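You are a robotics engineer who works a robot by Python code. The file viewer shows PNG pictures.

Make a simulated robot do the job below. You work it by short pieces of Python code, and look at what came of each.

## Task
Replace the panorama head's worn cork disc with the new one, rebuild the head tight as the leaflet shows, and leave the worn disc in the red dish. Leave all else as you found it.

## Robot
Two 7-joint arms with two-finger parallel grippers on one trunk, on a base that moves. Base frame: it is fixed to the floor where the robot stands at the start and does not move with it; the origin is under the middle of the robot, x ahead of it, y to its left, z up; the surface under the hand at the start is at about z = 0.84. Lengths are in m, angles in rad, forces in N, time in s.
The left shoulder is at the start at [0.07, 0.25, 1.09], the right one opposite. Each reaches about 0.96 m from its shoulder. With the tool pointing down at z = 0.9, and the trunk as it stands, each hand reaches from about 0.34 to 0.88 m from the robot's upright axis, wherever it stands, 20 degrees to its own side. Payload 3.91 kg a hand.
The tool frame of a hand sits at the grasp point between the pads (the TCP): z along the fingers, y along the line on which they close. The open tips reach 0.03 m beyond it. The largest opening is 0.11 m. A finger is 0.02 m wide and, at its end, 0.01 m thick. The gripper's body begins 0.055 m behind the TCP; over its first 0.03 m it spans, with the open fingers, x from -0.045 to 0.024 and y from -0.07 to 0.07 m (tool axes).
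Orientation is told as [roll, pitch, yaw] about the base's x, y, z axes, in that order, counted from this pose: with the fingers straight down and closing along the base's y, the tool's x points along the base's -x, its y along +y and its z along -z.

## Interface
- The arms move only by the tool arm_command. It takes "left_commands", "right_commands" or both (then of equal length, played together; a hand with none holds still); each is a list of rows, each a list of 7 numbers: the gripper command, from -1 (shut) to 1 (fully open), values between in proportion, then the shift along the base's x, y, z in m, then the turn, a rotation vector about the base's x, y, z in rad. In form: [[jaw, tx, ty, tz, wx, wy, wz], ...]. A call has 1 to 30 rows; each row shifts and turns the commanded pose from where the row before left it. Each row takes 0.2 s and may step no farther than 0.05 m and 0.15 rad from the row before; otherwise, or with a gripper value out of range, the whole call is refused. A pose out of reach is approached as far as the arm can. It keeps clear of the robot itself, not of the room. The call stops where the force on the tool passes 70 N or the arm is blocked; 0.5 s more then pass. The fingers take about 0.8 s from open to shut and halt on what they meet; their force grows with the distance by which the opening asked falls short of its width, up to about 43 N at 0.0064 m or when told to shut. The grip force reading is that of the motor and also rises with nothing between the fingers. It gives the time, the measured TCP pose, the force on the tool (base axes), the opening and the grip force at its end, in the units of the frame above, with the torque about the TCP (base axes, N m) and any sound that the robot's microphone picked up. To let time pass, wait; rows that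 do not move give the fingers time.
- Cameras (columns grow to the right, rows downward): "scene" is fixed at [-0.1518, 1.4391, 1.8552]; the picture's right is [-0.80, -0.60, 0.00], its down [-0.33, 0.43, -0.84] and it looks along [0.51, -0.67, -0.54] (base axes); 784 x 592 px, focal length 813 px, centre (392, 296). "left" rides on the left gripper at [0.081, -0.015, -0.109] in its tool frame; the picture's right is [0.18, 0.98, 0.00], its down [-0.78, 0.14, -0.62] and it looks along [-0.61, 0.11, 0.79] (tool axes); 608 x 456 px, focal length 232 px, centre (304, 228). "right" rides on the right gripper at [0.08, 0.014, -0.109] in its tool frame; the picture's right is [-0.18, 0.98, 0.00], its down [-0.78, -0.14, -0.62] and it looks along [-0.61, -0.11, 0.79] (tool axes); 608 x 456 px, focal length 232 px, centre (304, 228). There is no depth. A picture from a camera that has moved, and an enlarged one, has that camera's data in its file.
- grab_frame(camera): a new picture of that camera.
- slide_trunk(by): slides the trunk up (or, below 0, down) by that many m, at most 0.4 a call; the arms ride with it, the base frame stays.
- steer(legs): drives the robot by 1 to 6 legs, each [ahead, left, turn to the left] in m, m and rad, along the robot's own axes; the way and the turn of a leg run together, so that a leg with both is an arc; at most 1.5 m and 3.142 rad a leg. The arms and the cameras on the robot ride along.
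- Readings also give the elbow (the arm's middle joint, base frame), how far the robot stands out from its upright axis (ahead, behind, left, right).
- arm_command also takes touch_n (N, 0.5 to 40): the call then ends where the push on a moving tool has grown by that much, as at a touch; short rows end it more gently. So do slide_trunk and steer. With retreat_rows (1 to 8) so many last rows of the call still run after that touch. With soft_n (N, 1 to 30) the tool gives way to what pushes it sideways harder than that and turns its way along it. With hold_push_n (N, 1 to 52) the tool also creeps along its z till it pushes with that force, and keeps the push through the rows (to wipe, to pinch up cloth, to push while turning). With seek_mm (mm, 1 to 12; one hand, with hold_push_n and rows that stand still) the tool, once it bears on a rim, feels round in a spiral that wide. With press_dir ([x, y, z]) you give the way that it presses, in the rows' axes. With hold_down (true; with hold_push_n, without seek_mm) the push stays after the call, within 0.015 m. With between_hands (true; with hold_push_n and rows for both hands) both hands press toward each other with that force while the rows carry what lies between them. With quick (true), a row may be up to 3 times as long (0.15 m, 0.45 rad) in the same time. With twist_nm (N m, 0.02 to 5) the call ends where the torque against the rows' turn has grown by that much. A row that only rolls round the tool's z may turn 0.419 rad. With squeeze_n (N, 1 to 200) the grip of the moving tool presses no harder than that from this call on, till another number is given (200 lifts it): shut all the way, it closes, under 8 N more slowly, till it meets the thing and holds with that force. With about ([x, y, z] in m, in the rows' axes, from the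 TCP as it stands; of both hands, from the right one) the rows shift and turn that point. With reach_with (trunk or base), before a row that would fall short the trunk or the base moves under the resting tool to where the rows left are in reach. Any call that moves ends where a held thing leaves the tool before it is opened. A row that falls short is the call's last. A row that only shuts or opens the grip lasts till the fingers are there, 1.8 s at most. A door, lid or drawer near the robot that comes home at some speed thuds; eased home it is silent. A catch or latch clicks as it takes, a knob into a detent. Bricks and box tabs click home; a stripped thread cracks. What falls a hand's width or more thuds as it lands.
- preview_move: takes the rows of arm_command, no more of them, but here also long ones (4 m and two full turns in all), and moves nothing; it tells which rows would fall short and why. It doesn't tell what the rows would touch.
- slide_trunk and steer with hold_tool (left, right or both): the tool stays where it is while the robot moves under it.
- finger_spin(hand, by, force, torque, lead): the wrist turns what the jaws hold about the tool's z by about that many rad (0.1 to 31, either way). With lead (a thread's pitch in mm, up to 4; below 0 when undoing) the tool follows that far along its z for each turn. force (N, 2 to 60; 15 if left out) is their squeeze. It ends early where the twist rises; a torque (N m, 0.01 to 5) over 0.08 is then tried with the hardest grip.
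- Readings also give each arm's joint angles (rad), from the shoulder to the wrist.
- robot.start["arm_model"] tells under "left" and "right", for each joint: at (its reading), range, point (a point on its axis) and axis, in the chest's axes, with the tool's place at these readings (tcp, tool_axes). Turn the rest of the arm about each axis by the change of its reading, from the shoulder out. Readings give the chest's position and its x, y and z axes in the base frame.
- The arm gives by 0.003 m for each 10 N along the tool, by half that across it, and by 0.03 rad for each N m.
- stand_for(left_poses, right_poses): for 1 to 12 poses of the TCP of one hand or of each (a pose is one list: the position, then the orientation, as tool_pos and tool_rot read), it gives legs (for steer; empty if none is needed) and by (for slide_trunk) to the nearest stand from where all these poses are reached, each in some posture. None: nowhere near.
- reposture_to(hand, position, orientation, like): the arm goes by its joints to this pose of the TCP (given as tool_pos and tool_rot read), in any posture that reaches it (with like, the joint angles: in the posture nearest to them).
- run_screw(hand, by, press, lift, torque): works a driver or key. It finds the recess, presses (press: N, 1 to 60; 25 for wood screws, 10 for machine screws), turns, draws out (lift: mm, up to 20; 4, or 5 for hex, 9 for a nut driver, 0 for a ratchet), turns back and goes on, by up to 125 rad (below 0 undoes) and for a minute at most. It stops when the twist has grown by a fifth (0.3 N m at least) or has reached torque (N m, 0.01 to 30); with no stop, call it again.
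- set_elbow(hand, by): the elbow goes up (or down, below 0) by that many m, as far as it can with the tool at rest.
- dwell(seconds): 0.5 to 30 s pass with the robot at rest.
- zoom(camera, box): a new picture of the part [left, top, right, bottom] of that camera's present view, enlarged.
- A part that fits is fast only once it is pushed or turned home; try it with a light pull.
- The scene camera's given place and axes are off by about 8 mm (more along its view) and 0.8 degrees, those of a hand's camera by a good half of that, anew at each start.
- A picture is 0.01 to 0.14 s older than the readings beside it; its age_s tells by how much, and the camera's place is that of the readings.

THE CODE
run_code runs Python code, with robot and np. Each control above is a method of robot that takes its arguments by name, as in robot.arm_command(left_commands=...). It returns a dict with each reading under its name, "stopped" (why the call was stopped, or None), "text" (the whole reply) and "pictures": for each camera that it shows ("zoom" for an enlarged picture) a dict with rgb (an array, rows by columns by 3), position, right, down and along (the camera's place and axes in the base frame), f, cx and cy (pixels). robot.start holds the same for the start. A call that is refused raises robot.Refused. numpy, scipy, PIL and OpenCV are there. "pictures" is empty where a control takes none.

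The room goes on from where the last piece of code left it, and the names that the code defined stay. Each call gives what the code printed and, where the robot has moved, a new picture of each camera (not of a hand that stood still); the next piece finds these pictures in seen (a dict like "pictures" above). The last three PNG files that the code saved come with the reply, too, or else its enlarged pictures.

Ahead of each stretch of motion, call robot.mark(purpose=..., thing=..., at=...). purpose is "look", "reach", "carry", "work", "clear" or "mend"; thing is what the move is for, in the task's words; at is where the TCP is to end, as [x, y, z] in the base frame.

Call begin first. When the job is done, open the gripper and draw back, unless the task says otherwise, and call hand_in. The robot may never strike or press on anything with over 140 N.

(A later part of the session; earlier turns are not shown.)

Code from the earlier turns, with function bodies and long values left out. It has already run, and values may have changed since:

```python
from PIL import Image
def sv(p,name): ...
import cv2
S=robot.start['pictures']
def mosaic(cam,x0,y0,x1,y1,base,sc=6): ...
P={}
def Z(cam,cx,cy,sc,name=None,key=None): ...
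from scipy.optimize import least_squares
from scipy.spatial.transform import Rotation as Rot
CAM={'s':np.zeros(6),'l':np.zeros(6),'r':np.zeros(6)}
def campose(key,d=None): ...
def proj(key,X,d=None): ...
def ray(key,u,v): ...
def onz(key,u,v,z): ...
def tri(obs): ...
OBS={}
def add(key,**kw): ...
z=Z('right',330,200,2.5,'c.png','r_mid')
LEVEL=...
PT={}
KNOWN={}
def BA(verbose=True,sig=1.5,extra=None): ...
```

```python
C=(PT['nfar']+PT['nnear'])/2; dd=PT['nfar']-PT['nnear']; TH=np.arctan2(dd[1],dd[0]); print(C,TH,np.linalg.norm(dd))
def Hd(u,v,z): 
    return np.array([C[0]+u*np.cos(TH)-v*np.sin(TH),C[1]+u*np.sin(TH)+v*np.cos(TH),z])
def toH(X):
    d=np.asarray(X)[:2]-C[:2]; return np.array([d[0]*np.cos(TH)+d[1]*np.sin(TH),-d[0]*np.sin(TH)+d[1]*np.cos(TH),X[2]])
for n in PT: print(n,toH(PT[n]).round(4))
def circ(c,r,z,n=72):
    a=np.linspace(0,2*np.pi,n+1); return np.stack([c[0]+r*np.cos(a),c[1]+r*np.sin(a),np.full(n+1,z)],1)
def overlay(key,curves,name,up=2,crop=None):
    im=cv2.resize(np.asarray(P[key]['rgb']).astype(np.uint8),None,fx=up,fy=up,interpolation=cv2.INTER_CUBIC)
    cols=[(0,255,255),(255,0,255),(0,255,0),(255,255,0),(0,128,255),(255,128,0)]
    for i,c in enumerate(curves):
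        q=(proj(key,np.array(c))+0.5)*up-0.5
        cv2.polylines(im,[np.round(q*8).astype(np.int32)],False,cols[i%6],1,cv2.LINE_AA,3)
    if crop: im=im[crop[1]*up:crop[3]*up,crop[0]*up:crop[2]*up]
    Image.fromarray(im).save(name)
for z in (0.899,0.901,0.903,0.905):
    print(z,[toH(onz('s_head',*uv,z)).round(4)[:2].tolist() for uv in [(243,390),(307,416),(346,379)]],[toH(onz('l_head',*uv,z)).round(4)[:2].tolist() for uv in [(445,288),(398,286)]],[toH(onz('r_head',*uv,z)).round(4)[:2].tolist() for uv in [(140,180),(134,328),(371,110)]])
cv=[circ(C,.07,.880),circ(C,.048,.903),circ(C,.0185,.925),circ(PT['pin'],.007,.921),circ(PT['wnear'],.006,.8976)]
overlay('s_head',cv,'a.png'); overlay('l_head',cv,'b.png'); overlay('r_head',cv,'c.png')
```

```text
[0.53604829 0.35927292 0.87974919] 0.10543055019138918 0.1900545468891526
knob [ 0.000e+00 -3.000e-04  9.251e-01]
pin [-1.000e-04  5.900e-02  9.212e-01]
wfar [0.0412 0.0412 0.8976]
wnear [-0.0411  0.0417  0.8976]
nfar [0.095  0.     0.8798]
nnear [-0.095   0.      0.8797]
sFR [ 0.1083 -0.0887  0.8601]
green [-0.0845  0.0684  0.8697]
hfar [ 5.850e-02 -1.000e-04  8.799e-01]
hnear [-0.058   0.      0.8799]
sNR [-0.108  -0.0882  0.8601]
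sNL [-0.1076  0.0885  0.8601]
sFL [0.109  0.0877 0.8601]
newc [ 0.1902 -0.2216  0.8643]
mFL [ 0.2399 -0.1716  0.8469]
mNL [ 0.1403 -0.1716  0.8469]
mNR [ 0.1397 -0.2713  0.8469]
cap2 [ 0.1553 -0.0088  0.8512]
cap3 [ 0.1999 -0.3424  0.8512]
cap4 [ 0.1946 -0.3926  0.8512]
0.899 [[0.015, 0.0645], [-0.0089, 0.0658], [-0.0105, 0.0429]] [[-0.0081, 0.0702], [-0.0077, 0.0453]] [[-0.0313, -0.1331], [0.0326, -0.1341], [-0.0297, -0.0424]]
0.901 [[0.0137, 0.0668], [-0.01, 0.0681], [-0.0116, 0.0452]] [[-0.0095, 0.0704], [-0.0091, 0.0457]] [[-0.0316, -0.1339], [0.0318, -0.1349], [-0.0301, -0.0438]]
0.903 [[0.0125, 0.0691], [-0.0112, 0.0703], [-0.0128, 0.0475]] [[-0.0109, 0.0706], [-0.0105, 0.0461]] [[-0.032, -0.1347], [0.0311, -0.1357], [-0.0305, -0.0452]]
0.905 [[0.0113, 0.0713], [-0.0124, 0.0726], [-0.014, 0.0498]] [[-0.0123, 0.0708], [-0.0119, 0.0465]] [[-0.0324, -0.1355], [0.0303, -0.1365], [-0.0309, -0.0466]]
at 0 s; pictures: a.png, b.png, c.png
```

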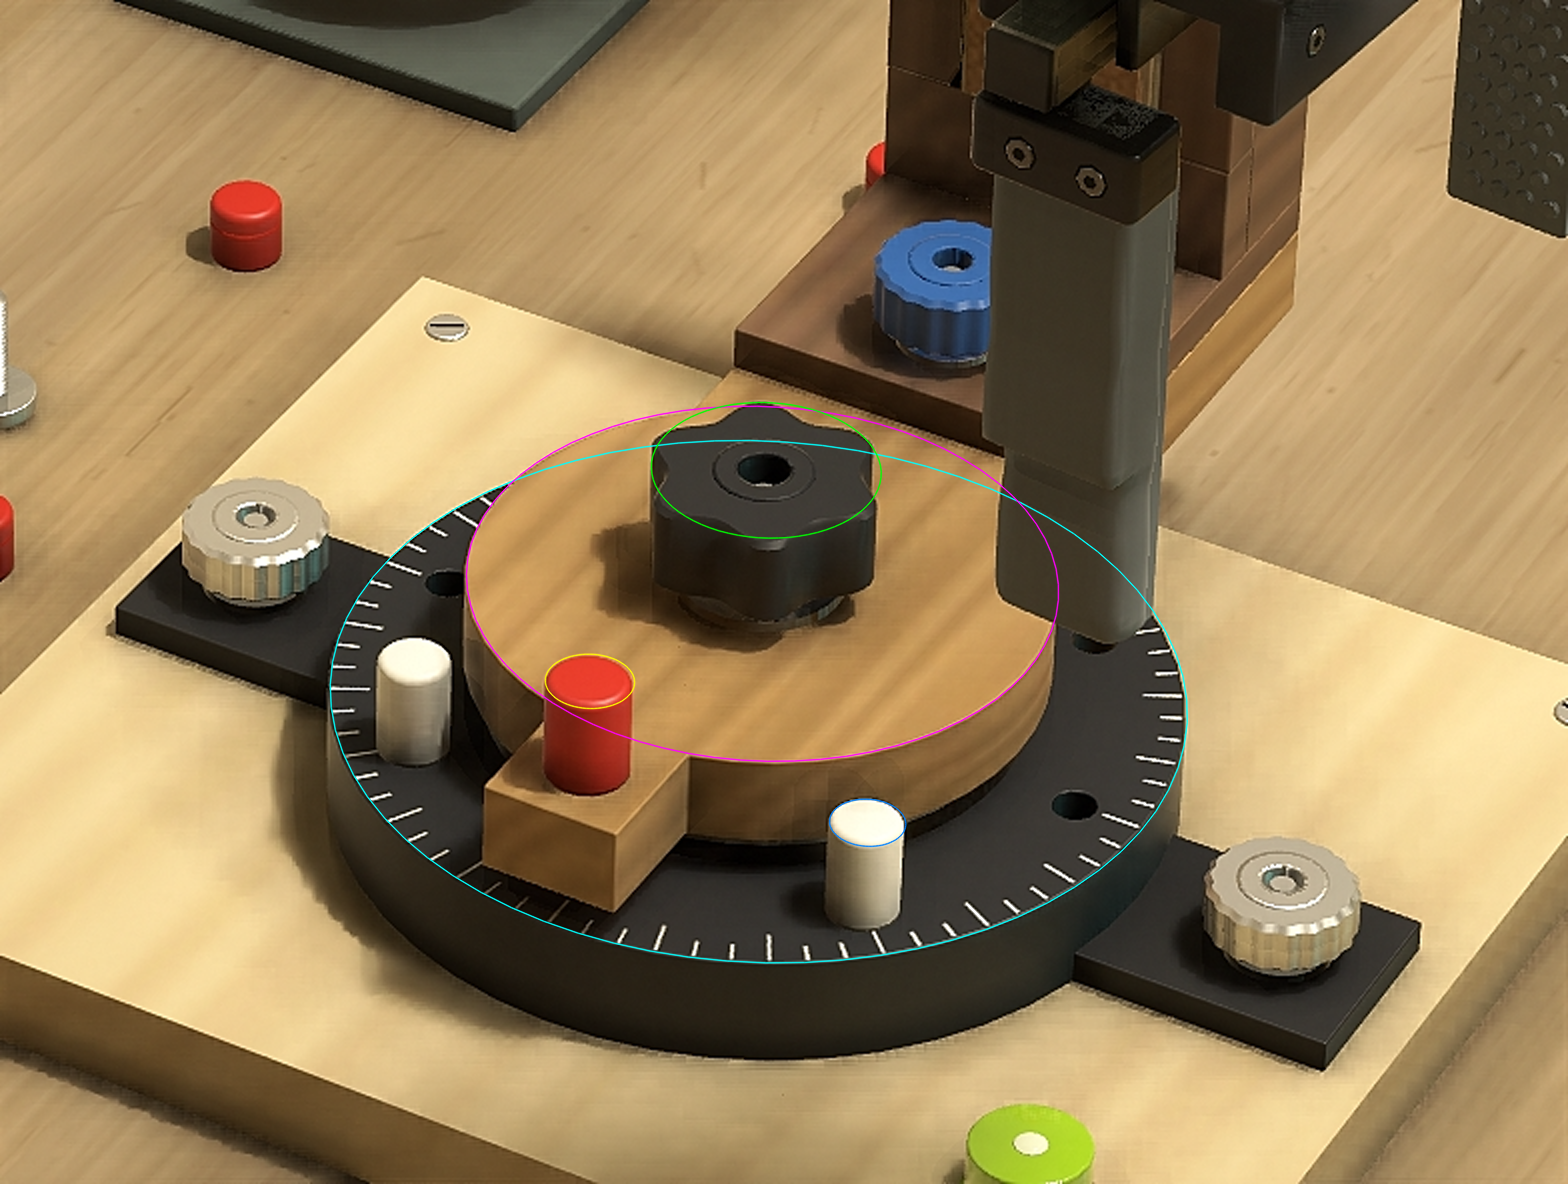

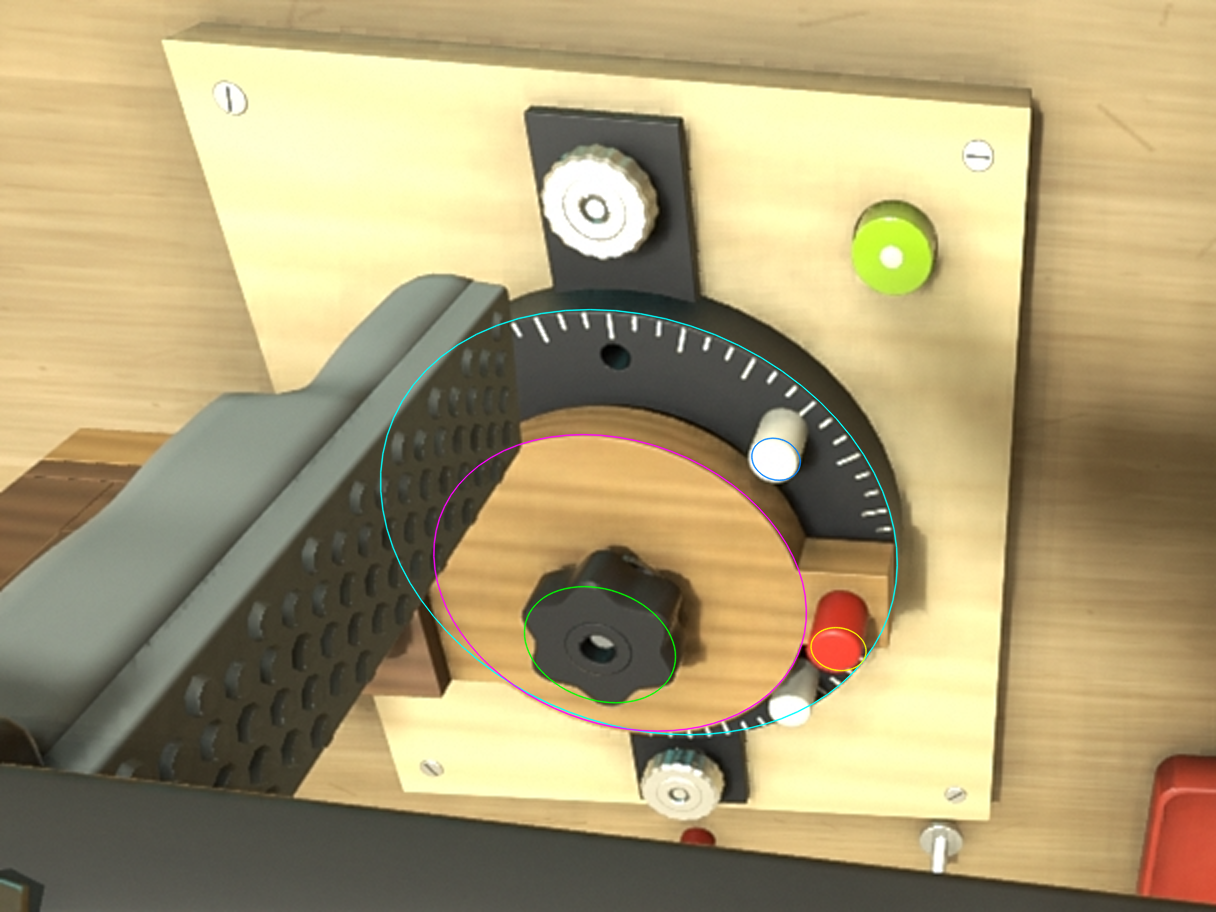

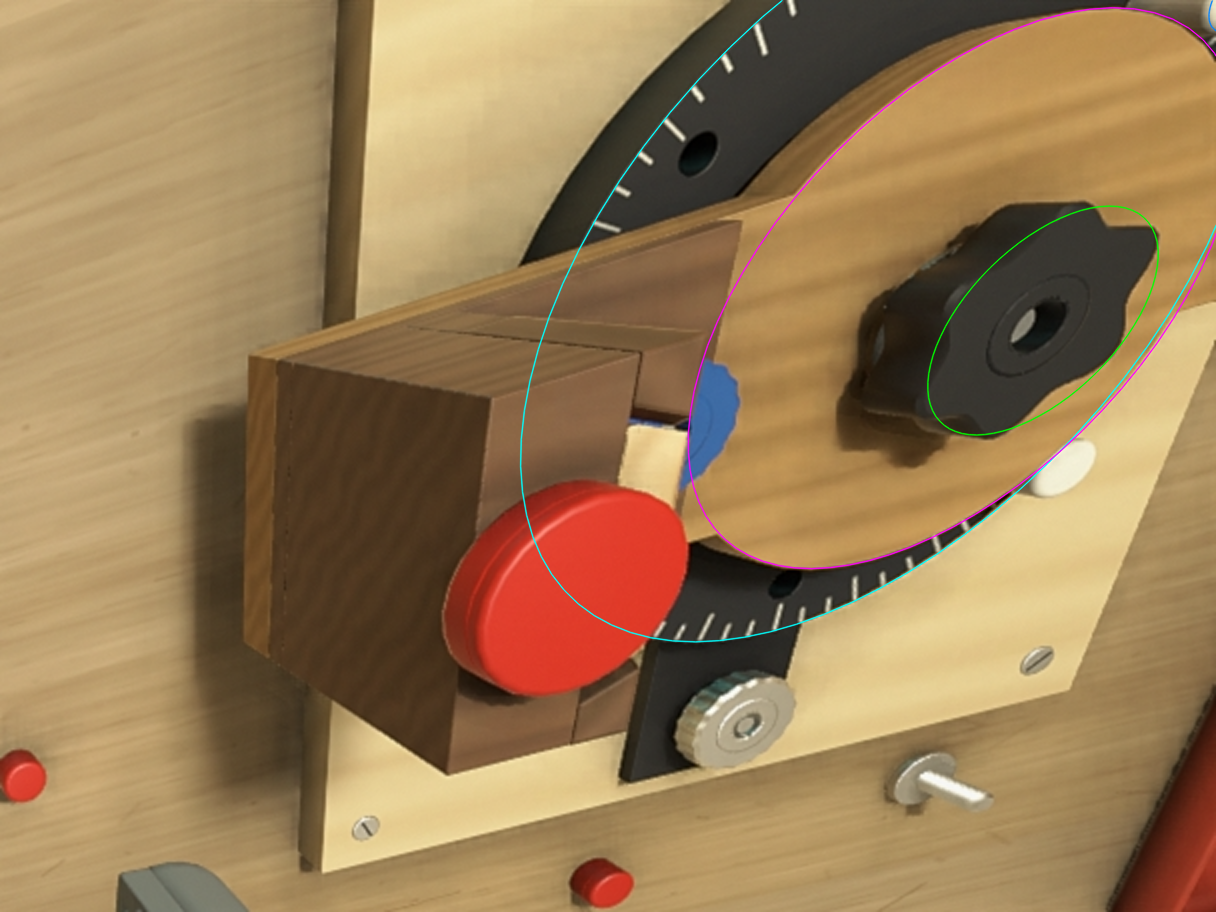

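```python
R0=np.diag([-1.,1.,-1.])
def toolR(rpy): return Rot.from_euler('xyz',rpy).as_matrix()@R0
ST=dict(robot.start)
def tool(h,st=None):
    st=st or ST
    return np.array(st[h+'_tool_pos']),toolR(st[h+'_tool_rot']),st[h+'_grip_width']
def fingers(h,st=None):
    p,R,w=tool(h,st); out=[]
    for s in (1,-1):
        y=s*w/2
        out.append(np.array([[.01,y,-.03],[.01,y,.03],[-.01,y,.03],[-.01,y,-.03]])@R.T+p)
        out.append(np.array([[.01,y,.03],[.01,y+s*.01,.03]])@R.T+p)
    return out
z=Z('left',290,200,2.4,None,'l_f0'); overlay('l_f0',fingers('left'),'a.png')
z=Z('right',312,200,2.4,None,'r_f0'); overlay('r_f0',fingers('right'),'b.png')
for uv in [(245,199),(225,386),(320,176),(351,166)]:
    print([ (z,toH(onz('r_head',*uv,z)).round(4)[:2].tolist()) for z in (0.98,0.99,1.0,1.01)])
print([ (z,toH(onz('r_head',291,293,z)).round(4)[:2].tolist()) for z in (0.99,1.0,1.01,1.02)])
overlay('s_new',[circ(PT['newc'],.04,.8635),circ(PT['newc'],.04,.8595),circ(PT['newc'],.0072,.8635)],'c.png',crop=[200,180,600,460],up=3)
```

```text
[(0.98, [-0.0309, -0.1321]), (0.99, [-0.0334, -0.1375]), (1.0, [-0.0359, -0.1429]), (1.01, [-0.0384, -0.1484])]
[(0.98, [0.0343, -0.1314]), (0.99, [0.0291, -0.1369]), (1.0, [0.0238, -0.1423]), (1.01, [0.0186, -0.1478])]
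[(0.98, [-0.0309, -0.1096]), (0.99, [-0.0334, -0.1159]), (1.0, [-0.0359, -0.1223]), (1.01, [-0.0384, -0.1287])]
[(0.98, [-0.0311, -0.1006]), (0.99, [-0.0336, -0.1073]), (1.0, [-0.0361, -0.1141]), (1.01, [-0.0385, -0.1208])]
[(0.99, [0.0007, -0.1187]), (1.0, [-0.0033, -0.1249]), (1.01, [-0.0073, -0.1312]), (1.02, [-0.0113, -0.1374])]
at 0 s; pictures: a.png, b.png, c.png
```

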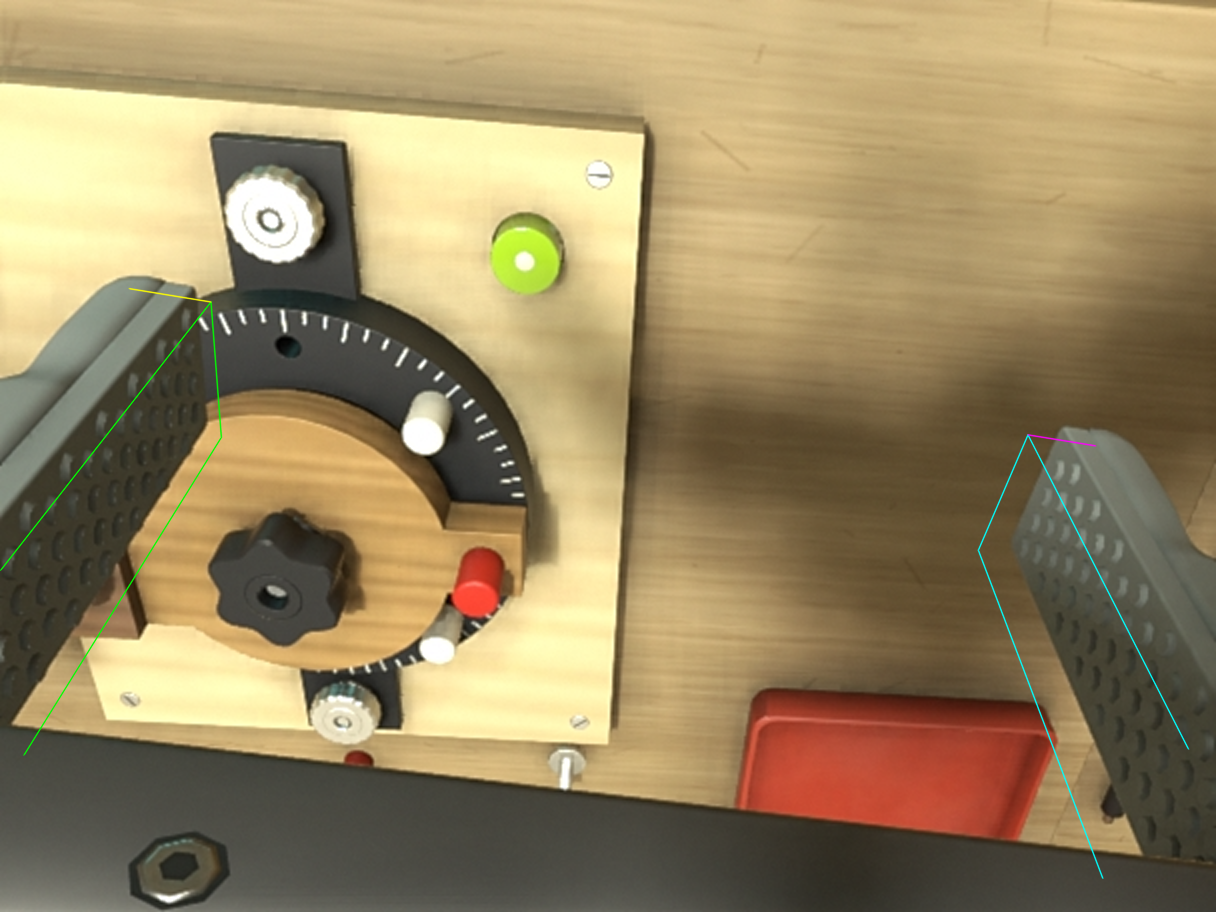

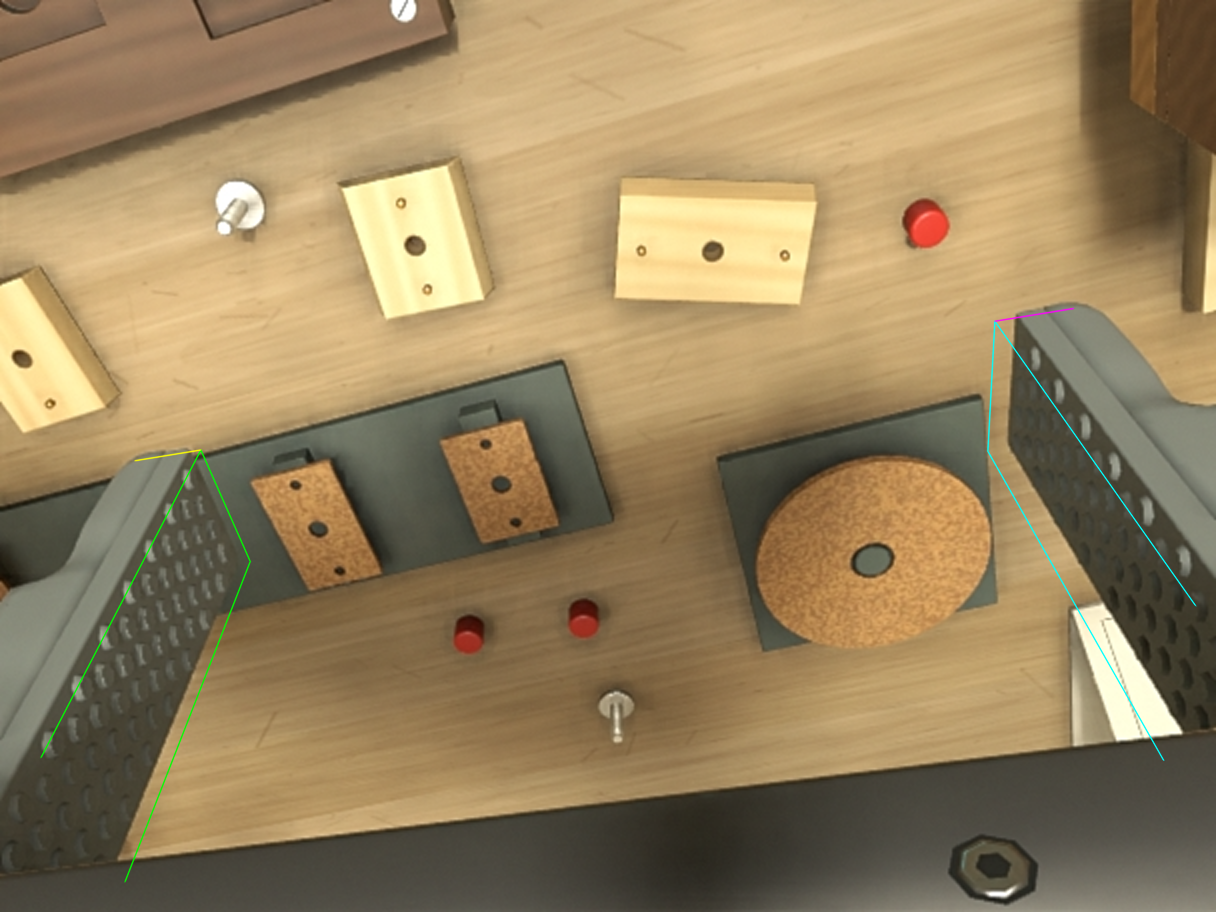

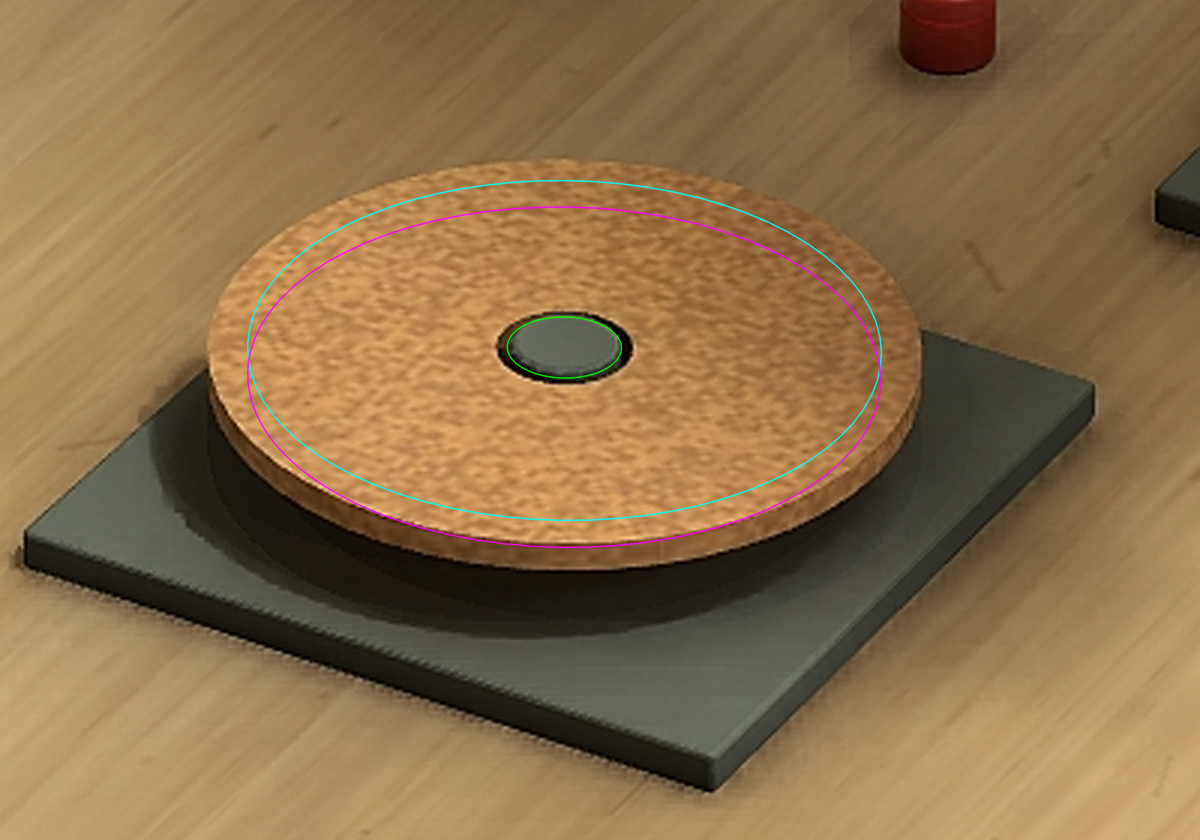

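```python
def tile(keys,name,up=1):
    ims=[np.asarray(P[k]['rgb']).astype(np.uint8) for k in keys]
    h=max(i.shape[0] for i in ims)
    im=np.hstack([np.pad(i,((0,h-i.shape[0]),(0,0),(0,0))) for i in ims])
    if up!=1: im=cv2.resize(im,None,fx=up,fy=up,interpolation=cv2.INTER_CUBIC)
    Image.fromarray(im).save(name)
Z('left',195,178,6,None,'l_ta');Z('left',390,208,6,None,'l_tb');tile(['l_ta','l_tb'],'a.png')
Z('right',220,212,6,None,'r_ta');Z('right',410,183,6,None,'r_tb');tile(['r_ta','r_tb'],'b.png')
Z('scene',490,325,6,None,'s_ta');Z('scene',520,185,6,None,'s_tb');tile(['s_ta','s_tb'],'c.png')
print([np.degrees(np.arctan2(*(onz('s_head',u/2,v/2,.925)-PT['knob'])[[1,0]])).round(1) for u,v in [(765,403),(655,440),(660,505),(768,537),(875,500),(872,437)]])
```

```text
[np.float64(-55.4), np.float64(13.5), np.float64(66.8), np.float64(124.8), np.float64(-170.7), np.float64(-117.8)]
at 0 s; pictures: a.png, b.png, c.png
```

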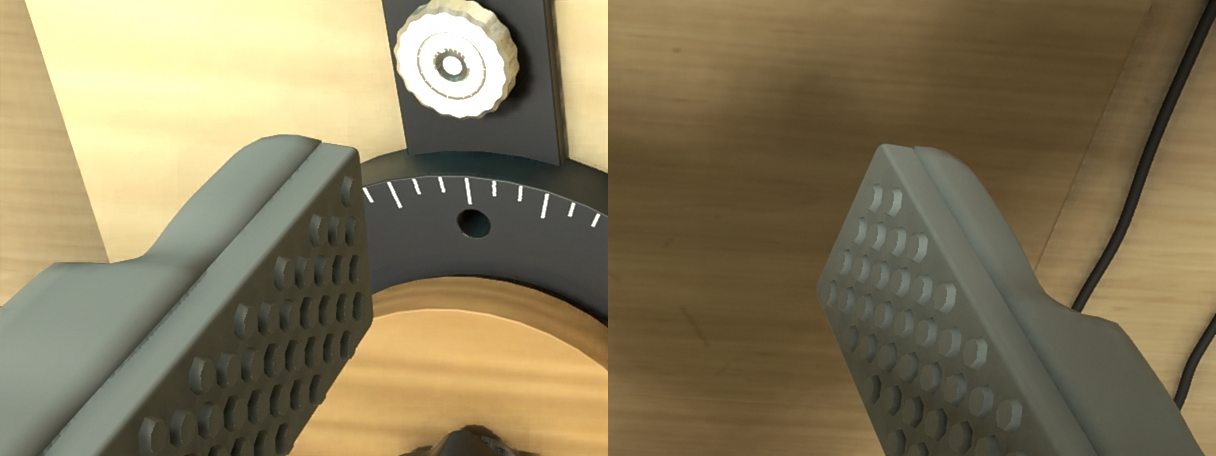

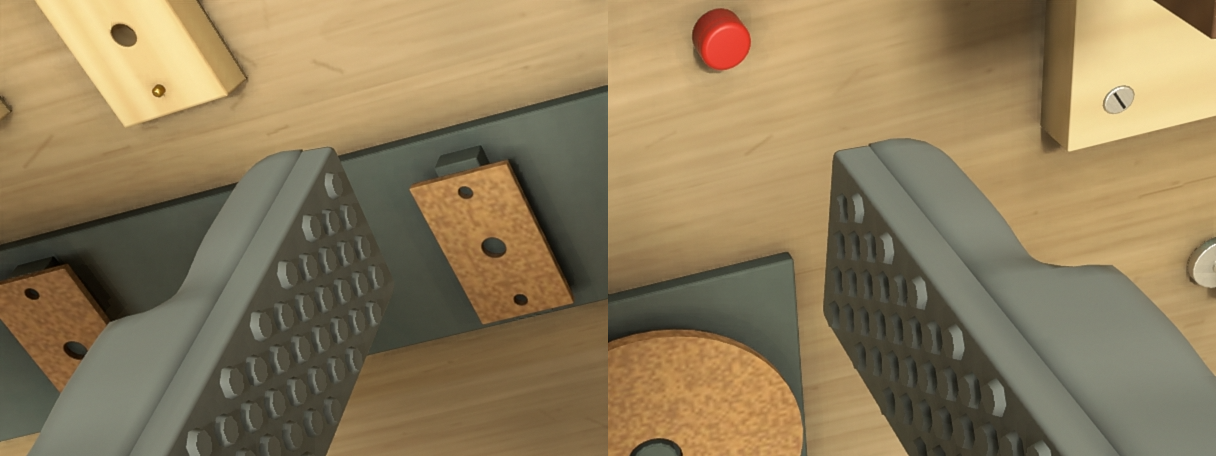

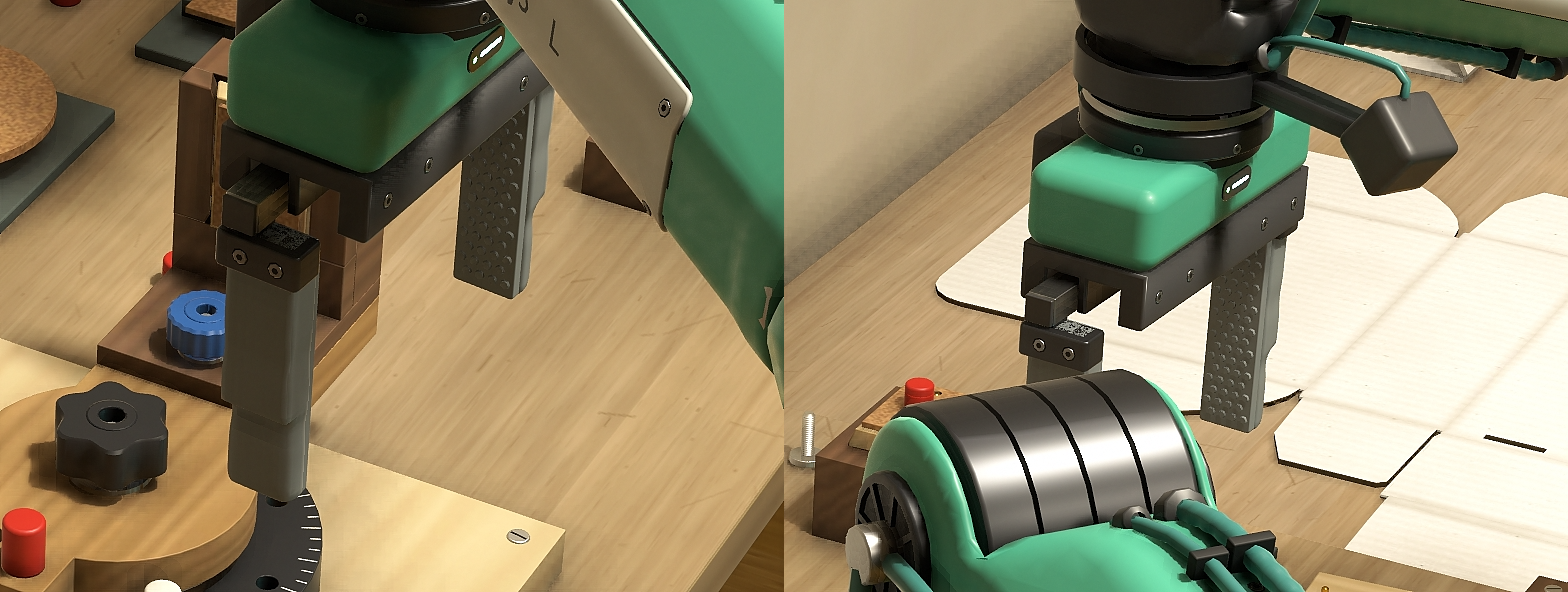

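```python
def til2(keys,name,w=300):
    ims=[]
    for k in keys:
        a=np.asarray(P[k]['rgb']).astype(np.uint8);H,W=a.shape[:2]
        ims.append(a[H//2-w//2:H//2+w//2,W//2-w//2:W//2+w//2])
    Image.fromarray(np.hstack(ims)).save(name)
for i,(u,v) in enumerate([(108,276),(200,286),(395,306),(466,313)]): Z('left',u,v,6,None,f'l_sc{i}')
for i,(u,v) in enumerate([(153,312),(218,305),(392,286),(474,277)]): Z('right',u,v,6,None,f'r_sc{i}')
til2([f'l_sc{i}' for i in range(4)],'a.png');til2([f'r_sc{i}' for i in range(4)],'b.png')
```

```text
at 0 s; pictures: a.png, b.png
```

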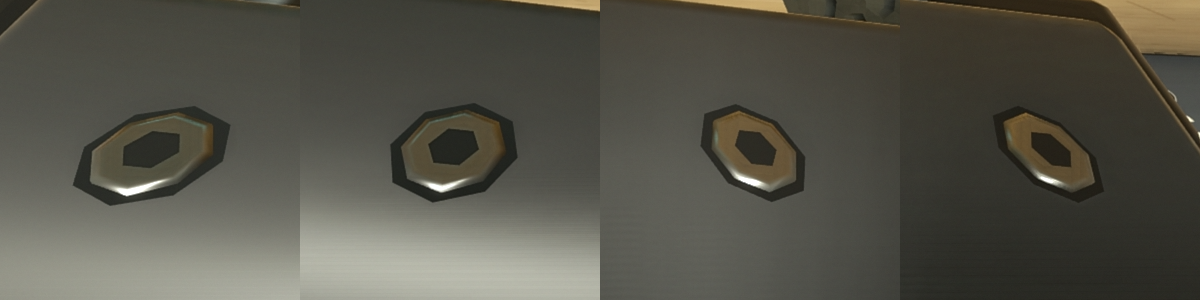

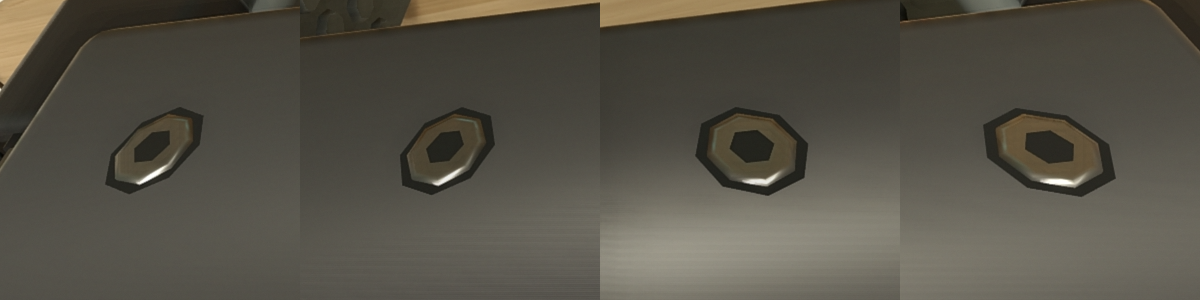

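```python
TOBS=[] # key, hand state (p,R,w), kind, uv
tl,tr=tool('left'),tool('right')
for i,uv in enumerate([(151,149.5),(153,147),(156,148.5),(151,149.5)]): TOBS.append((f'l_sc{i}',tl,('sc',i),(uv[0]+154,uv[1]+78)))
for i,uv in enumerate([(152,147),(146,146.5),(152,146.5),(149,147)]): TOBS.append((f'r_sc{i}',tr,('sc',i),(uv[0]+154,uv[1]+78)))
for i,uv in [(3,(388,201)),(2,(429,165)),(1,(523,84))]: TOBS.append(('s_ta',tl,('sc',i),uv))
for i,uv in [(3,(375,297)),(2,(406,274)),(1,(480,224)),(0,(509,204))]: TOBS.append(('s_tb',tr,('sc',i),uv))
for k,t,sx,sy,uv in [('s_ta',tl,-1,-1,(454,277)),('s_ta',tl,1,-1,(511,298)),('s_tb',tr,-1,-1,(416,417)),('s_tb',tr,1,-1,(466,432)),
   ('l_ta',tl,1,-1,(359,148)),('l_ta',tl,-1,-1,(373,319)),('l_tb',tl,1,1,(271,143)),('l_tb',tl,-1,1,(208,291)),
   ('r_ta',tr,1,-1,(334,147)),('r_ta',tr,-1,-1,(396,289)),('r_tb',tr,1,1,(225,152)),('r_tb',tr,-1,1,(216,316))]:
    TOBS.append((k,t,('tip',sx,sy),uv))
G=np.array([.01,.001,.03,.024,.025,.05,-.062])
def tpt(kind,w,g):
    if kind[0]=='sc': return np.array([g[3],[-g[5],-g[4],g[4],g[5]][kind[1]],g[6]])
    return np.array([kind[1]*g[0],kind[2]*(w/2+g[1]),g[2]])
PE={}  # per-pose reading errors
def pk(k): return (k[0],)+tuple(np.round(P[k]['position'],4))
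def BA(verbose=True,sig=1.5):
    global G
    names=[n for n,o in OBS.items() if len(set(pk(k) for k in o))>1]
    X0=np.array([tri([(k,*uv) for k,uv in OBS[n].items()]) for n in names])
    idx={n:i for i,n in enumerate(names)}
    poses=sorted(set(pk(k) for n in names for k in OBS[n] if k[0]!='s')); pi={p:i for i,p in enumerate(poses)}
    nP=len(poses); o=25+6*nP
    def dd(x,k):
        d=x[{'s':0,'l':6,'r':12}[k[0]]:][:6]
        return d if k[0]=='s' else d+x[25+6*pi[pk(k)]:][:6]
    def f(x):
        d={'s':x[:6],'l':x[6:12],'r':x[12:18]};g=x[18:25];X=x[o:].reshape(-1,3);r=[]
        for k in set(k for n in names for k in OBS[n]) and sorted(set(k for n in names for k in OBS[n])):
            ns=[n for n in names if k in OBS[n]]
            r+=list(((proj(k,X[[idx[n] for n in ns]],dd(x,k))-np.array([OBS[n][k] for n in ns]))/sig).ravel())
        for k,(p,R,w),kind,uv in TOBS:
            r+=list((proj(k,p+R@tpt(kind,w,g),d[k[0]])-uv)/(2.5 if kind[0]=='tip' or k[0]=='s' else 2))
        r+=list(d['s']/[.006,.006,.01,.01,.01,.01])
        for c in 'lr': r+=list(d[c]/[.003,.003,.005,.006,.006,.006])
        r+=list((g-[.01,.001,.03,.024,.025,.05,-.062])/[.001,.001,.001,.002,.02,.02,.02])
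        r+=list((x[25:o].reshape(-1,6)/[.0003,.0003,.0003,.001,.001,.001]).ravel())
        for gg in LEVEL:
            gg=[n for n in gg if n in idx]
            if len(gg)>1:
                zz=X[[idx[n] for n in gg],2]; r+=list((zz-zz.mean())/0.0002)
        for n,(v,s) in KNOWN.items():
            if n in idx:
                for a in range(3):
                    if v[a] is not None: r.append((X[idx[n],a]-v[a])/s)
        return np.array(r)
    s=least_squares(f,np.r_[CAM['s'],CAM['l'],CAM['r'],G,np.zeros(6*nP),X0.ravel()],loss='soft_l1',x_scale=0.001,max_nfev=25)
    x=s.x;CAM['s'],CAM['l'],CAM['r'],G=x[:6],x[6:12],x[12:18],x[18:25]
    sd=np.sqrt(np.diag(np.linalg.pinv(s.jac.T@s.jac)))
    for p in poses: PE[p]=x[25+6*pi[p]:][:6]
    for n in names:
        PT[n]=x[o+3*idx[n]:o+3+3*idx[n]]
        if verbose: print(n,PT[n].round(4),(sd[o+3*idx[n]:o+3+3*idx[n]]*1000).round(1),{k:(proj(k,PT[n],dd(x,k))-uv).round(0).tolist() for k,uv in OBS[n].items() if np.abs(proj(k,PT[n],dd(x,k))-uv).max()>2})
    if verbose: print([(k,(proj(k,p+R@tpt(kind,w,G))-uv).round(0).tolist()) for k,(p,R,w),kind,uv in TOBS])
    print({k:v.round(4) for k,v in CAM.items()},G.round(4),s.cost, sd[:25].round(4))
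BA()
```

```text
knob [0.5391 0.3576 0.9225] [0.8 0.7 1.4] {}
pin [0.5331 0.4164 0.9185] [1.1 1.  1.8] {'l_head': [-0.0, 3.0]}
wfar [0.5759 0.403  0.895 ] [1.  0.7 1.5] {}
wnear [0.494  0.3952 0.895 ] [0.9 0.8 1.5] {}
nfar [0.6336 0.3676 0.8773] [1.1 0.8 1.6] {}
nnear [0.4446 0.3484 0.8773] [0.8 0.8 1.6] {}
sFR [0.6559 0.2808 0.8576] [1.1 0.7 1.6] {}
green [0.4483 0.4171 0.8667] [1.  0.9 1.8] {}
hfar [0.5973 0.3638 0.8774] [1.  0.8 1.5] {}
hnear [0.4814 0.3522 0.8774] [0.9 0.8 1.6] {}
sNR [0.4407 0.2597 0.8576] [0.9 1.  1.6] {}
sNL [0.4233 0.4348 0.8576] [0.9 0.8 1.6] {}
sFL [0.6385 0.4562 0.8576] [1.2 0.9 1.6] {}
newc [0.7507 0.1571 0.8621] [1.3 0.7 1.8] {}
mFL [0.7952 0.2118 0.8447] [1.5 0.8 1.8] {}
mNL [0.696  0.2017 0.8447] [1.2 0.7 1.8] {}
mNR [0.7056 0.1025 0.8447] [1.2 0.8 1.8] {}
cap2 [0.6945 0.365  0.8489] [1.6 1.1 1.9] {'r_head': [1.0, 3.0]}
cap3 [0.7727 0.0379 0.849 ] [1.6 1.5 1.9] {}
cap4 [ 0.7725 -0.0126  0.849 ] [1.6 1.5 1.9] {}
[('l_sc0', [-0.0, -0.0]), ('l_sc1', [0.0, -0.0]), ('l_sc2', [0.0, -0.0]), ('l_sc3', [-0.0, 0.0]), ('r_sc0', [1.0, 0.0]), ('r_sc1', [-1.0, 1.0]), ('r_sc2', [-1.0, -0.0]), ('r_sc3', [0.0, -0.0]), ('s_ta', [-1.0, 0.0]), ('s_ta', [-1.0, 1.0]), ('s_ta', [1.0, -1.0]), ('s_tb', [0.0, 0.0]), ('s_tb', [1.0, 1.0]), ('s_tb', [1.0, -1.0]), ('s_tb', [2.0, -1.0]), ('s_ta', [-2.0, -1.0]), ('s_ta', [0.0, 1.0]), ('s_tb', [-0.0, -0.0]), ('s_tb', [-1.0, -1.0]), ('l_ta', [1.0, -0.0]), ('l_ta', [2.0, 3.0]), ('l_tb', [0.0, -0.0]), ('l_tb', [-2.0, -1.0]), ('r_ta', [-2.0, 1.0]), ('r_ta', [-1.0, -2.0]), ('r_tb', [2.0, -0.0]), ('r_tb', [0.0, -1.0])]
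{'s': array([-0.0005, -0.0009,  0.0063,  0.0043,  0.0019,  0.0077]), 'l': array([ 0.0031,  0.0022,  0.0119, -0.0001,  0.0046,  0.0072]), 'r': array([-0.0033, -0.0008,  0.0023,  0.0035, -0.0039, -0.0001])} [ 0.0098  0.001   0.0299  0.0237  0.0255  0.0464 -0.0642] 17.916556709902217 [0.0029 0.0026 0.004  0.0018 0.0019 0.0023 0.0002 0.0007 0.0012 0.0029
 0.0017 0.0011 0.0002 0.0007 0.0013 0.003  0.0018 0.0011 0.0001 0.0004
 0.001  0.0005 0.0003 0.0005 0.0012]
at 0 s; pictures: none, as the robot has not moved
```

```python
from scipy.ndimage import gaussian_filter1d
from scipy.spatial.transform import Slerp
def upd(r,show=True):
    for k,v in r.items():
        if k not in('pictures','text'): ST[k]=v
    if show:
        print('t',r.get('time'),'stopped:',r.get('stopped'))
        for h in('left','right'):
            if h+'_tool_pos' in r: print(' ',h,r[h+'_tool_pos'],r[h+'_tool_rot'],'F',r[h+'_force'],'T',r[h+'_wrist_torque'],'w',r[h+'_grip_width'],r[h+'_gripper_force'])
        ex=[l for l in r['text'].split('\n') if not l.startswith(('left_','right_','time','trunk travel','robot x','stands out','chest'))]
        if ex: print('  ',ex)
    return r
JAW={'left':1.0,'right':1.0}
def jw(w): return float(np.clip(w/0.055-1,-1,1))
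def rows(h,wps,v=0.036,wr=0.12,blend=0.012,n=None,start=None):
    # wps: (pos, rpy or None, jaw or None)
    p0,Rm,_=tool(h)
    if start is not None: p0,Rm=np.array(start[0]),toolR(start[1])
    ps=[p0];Rs=[Rot.from_matrix(Rm)];js=[JAW[h]]
    for p,rpy,j in wps:
        ps.append(np.array(p,float));Rs.append(Rs[-1] if rpy is None else Rot.from_matrix(toolR(rpy)));js.append(js[-1] if j is None else j)
    s=[0]
    for i in range(1,len(ps)): s.append(s[-1]+max(np.linalg.norm(ps[i]-ps[i-1])/v,(Rs[i]*Rs[i-1].inv()).magnitude()/wr,1e-3))
    s=np.array(s);N=2001;t=np.linspace(0,s[-1],N)
    rv=np.array([(r*Rs[0].inv()).as_rotvec() for r in Rs])
    D=np.stack([np.interp(t,s,c) for c in np.c_[np.array(ps),rv].T],1)
    if len(ps)>2 and blend>0:
        E=np.r_[2*D[0]-D[:0:-1],D,2*D[-1]-D[-2::-1]]
        D=gaussian_filter1d(E,blend/v/s[-1]*N,axis=0)[N-1:2*N-1]
    n=n or int(np.ceil(s[-1]*1.25+0.5))
    x=np.linspace(0,1,1001);vel=np.minimum(1,np.minimum(x,1-x)/0.2);c=np.cumsum(vel);c=(c-c[0])/(c[-1]-c[0])
    tt=np.interp(np.linspace(0,1,n+1),x,c)*s[-1]
    Q=np.stack([np.interp(tt,t,D[:,a]) for a in range(6)],1);J=np.interp(tt,s,js)
    out=[]
    for i in range(1,n+1):
        w=(Rot.from_rotvec(Q[i,3:])*Rot.from_rotvec(Q[i-1,3:]).inv()).as_rotvec()
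        out.append([float(J[i])]+[float(a) for a in np.r_[Q[i,:3]-Q[i-1,:3],w]])
    return out
def run(L=None,Rr=None,show=True,**kw):
    a={}
    if L is not None: a['left_commands']=L
    if Rr is not None: a['right_commands']=Rr
    r=robot.arm_command(**a,**kw)
    if L is not None: JAW['left']=L[-1][0]
    if Rr is not None: JAW['right']=Rr[-1][0]
    return upd(r,show)
def go(h,wps,cmd={},**kw):
    rw=rows(h,wps,**kw)
    return run(rw,None,**cmd) if h=='left' else run(None,rw,**cmd)
C=(PT['nfar']+PT['nnear'])/2; dd=PT['nfar']-PT['nnear']; TH=np.arctan2(dd[1],dd[0]); print(C,TH)
tg=[C[0],C[1],0.972]
rw=rows('left',[([C[0]-.01,C[1]+.006,1.02],[0,0,.12],jw(.065)),(tg,[0,0,.12],jw(.056))])
print(len(rw),robot.preview_move(left_commands=rw)['text'])
robot.mark(purpose='reach',thing='star knob of the panorama head',at=tg)
r=run(rw); print(r['text'])
```

```text
[0.53910033 0.35803327 0.87726463] 0.10111976905454959
9 every row is in reach
t 3.1 stopped: None
  left [0.5371, 0.3573, 0.9733] [0.001, 0.005, 0.119] F [-0.8, -0.4, -0.2] T [0.0, 0.02, 0.0] w 0.0558 0.1
  right [0.5537, 0.0779, 1.1104] [-0.001, 0.002, 0.0] F [-0.6, -0.2, 0.6] T [0.02, 0.04, -0.04] w 0.1102 0.1
   ["left joints allow a turn about the tool's z of: [3.84, -2.443]"]
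time: 3.1
left_tool_pos: [0.5371, 0.3573, 0.9733]
left_tool_rot: [0.001, 0.005, 0.119]
left_force: [-0.8, -0.4, -0.2]
left_wrist_torque: [0.0, 0.02, 0.0]
left_grip_width: 0.0558
left_gripper_force: 0.1
left_joint angles: [-0.609, 2.318, 0.464, 1.901, 2.082, -1.148, 0.737]
left_elbow: [0.2435, 0.5371, 1.3093]
right_tool_pos: [0.5537, 0.0779, 1.1104]
right_tool_rot: [-0.001, 0.002, 0.0]
right_force: [-0.6, -0.2, 0.6]
right_wrist_torque: [0.02, 0.04, -0.04]
right_grip_width: 0.1102
right_gripper_force: 0.1
right_joint angles: [1.744, 0.063, -1.23, 1.386, -1.457, 1.944, -1.768]
right_elbow: [0.4625, -0.2606, 1.1665]
left joints allow a turn about the tool's z of: [3.84, -2.443]
trunk travel left (down, up): [-0.525, 0.415]
robot x, y, heading: [-0.0003, 0.0007, 0.002]
stands out: [0.601, 0.29, 0.627, 0.33]
chest position: [0.0046, 0.0008, 1.0904]
chest axes: [[1.0, 0.0, -0.0039], [0.0, 1.0, -0.0015], [0.0039, 0.0015, 1.0]]
at 3 s; pictures: scene, left
```

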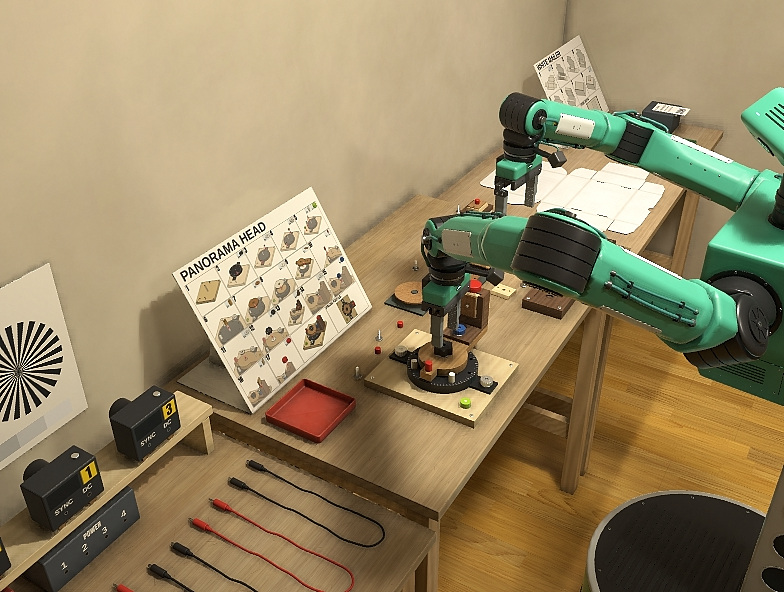

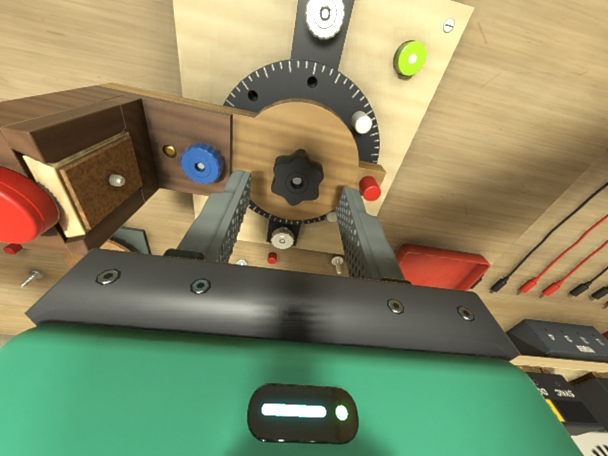

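```python
Z('left',300,125,1.85,None,'l_h1')
def cross(X,s=.0015): 
    X=np.array(X);return [np.array([X-[s,0,0],X+[s,0,0]]),np.array([X-[0,s,0],X+[0,s,0]])]
cv=[circ(C,.07,.8774),circ(C,.048,.9005),circ(C,.0185,.9225),circ(PT['pin'],.007,.9185),circ(PT['wnear'],.006,.895)]
for n in ['knob','nnear','nfar','green','sNL','hnear']: cv+=cross(PT[n])
overlay('l_h1',cv,'a.png',up=2)
Z('left',297,178,6,'b.png','l_k1')
Z('scene',455,325,6,'c.png','s_h1')
```

```text
at 3 s; pictures: a.png, b.png, c.png
```

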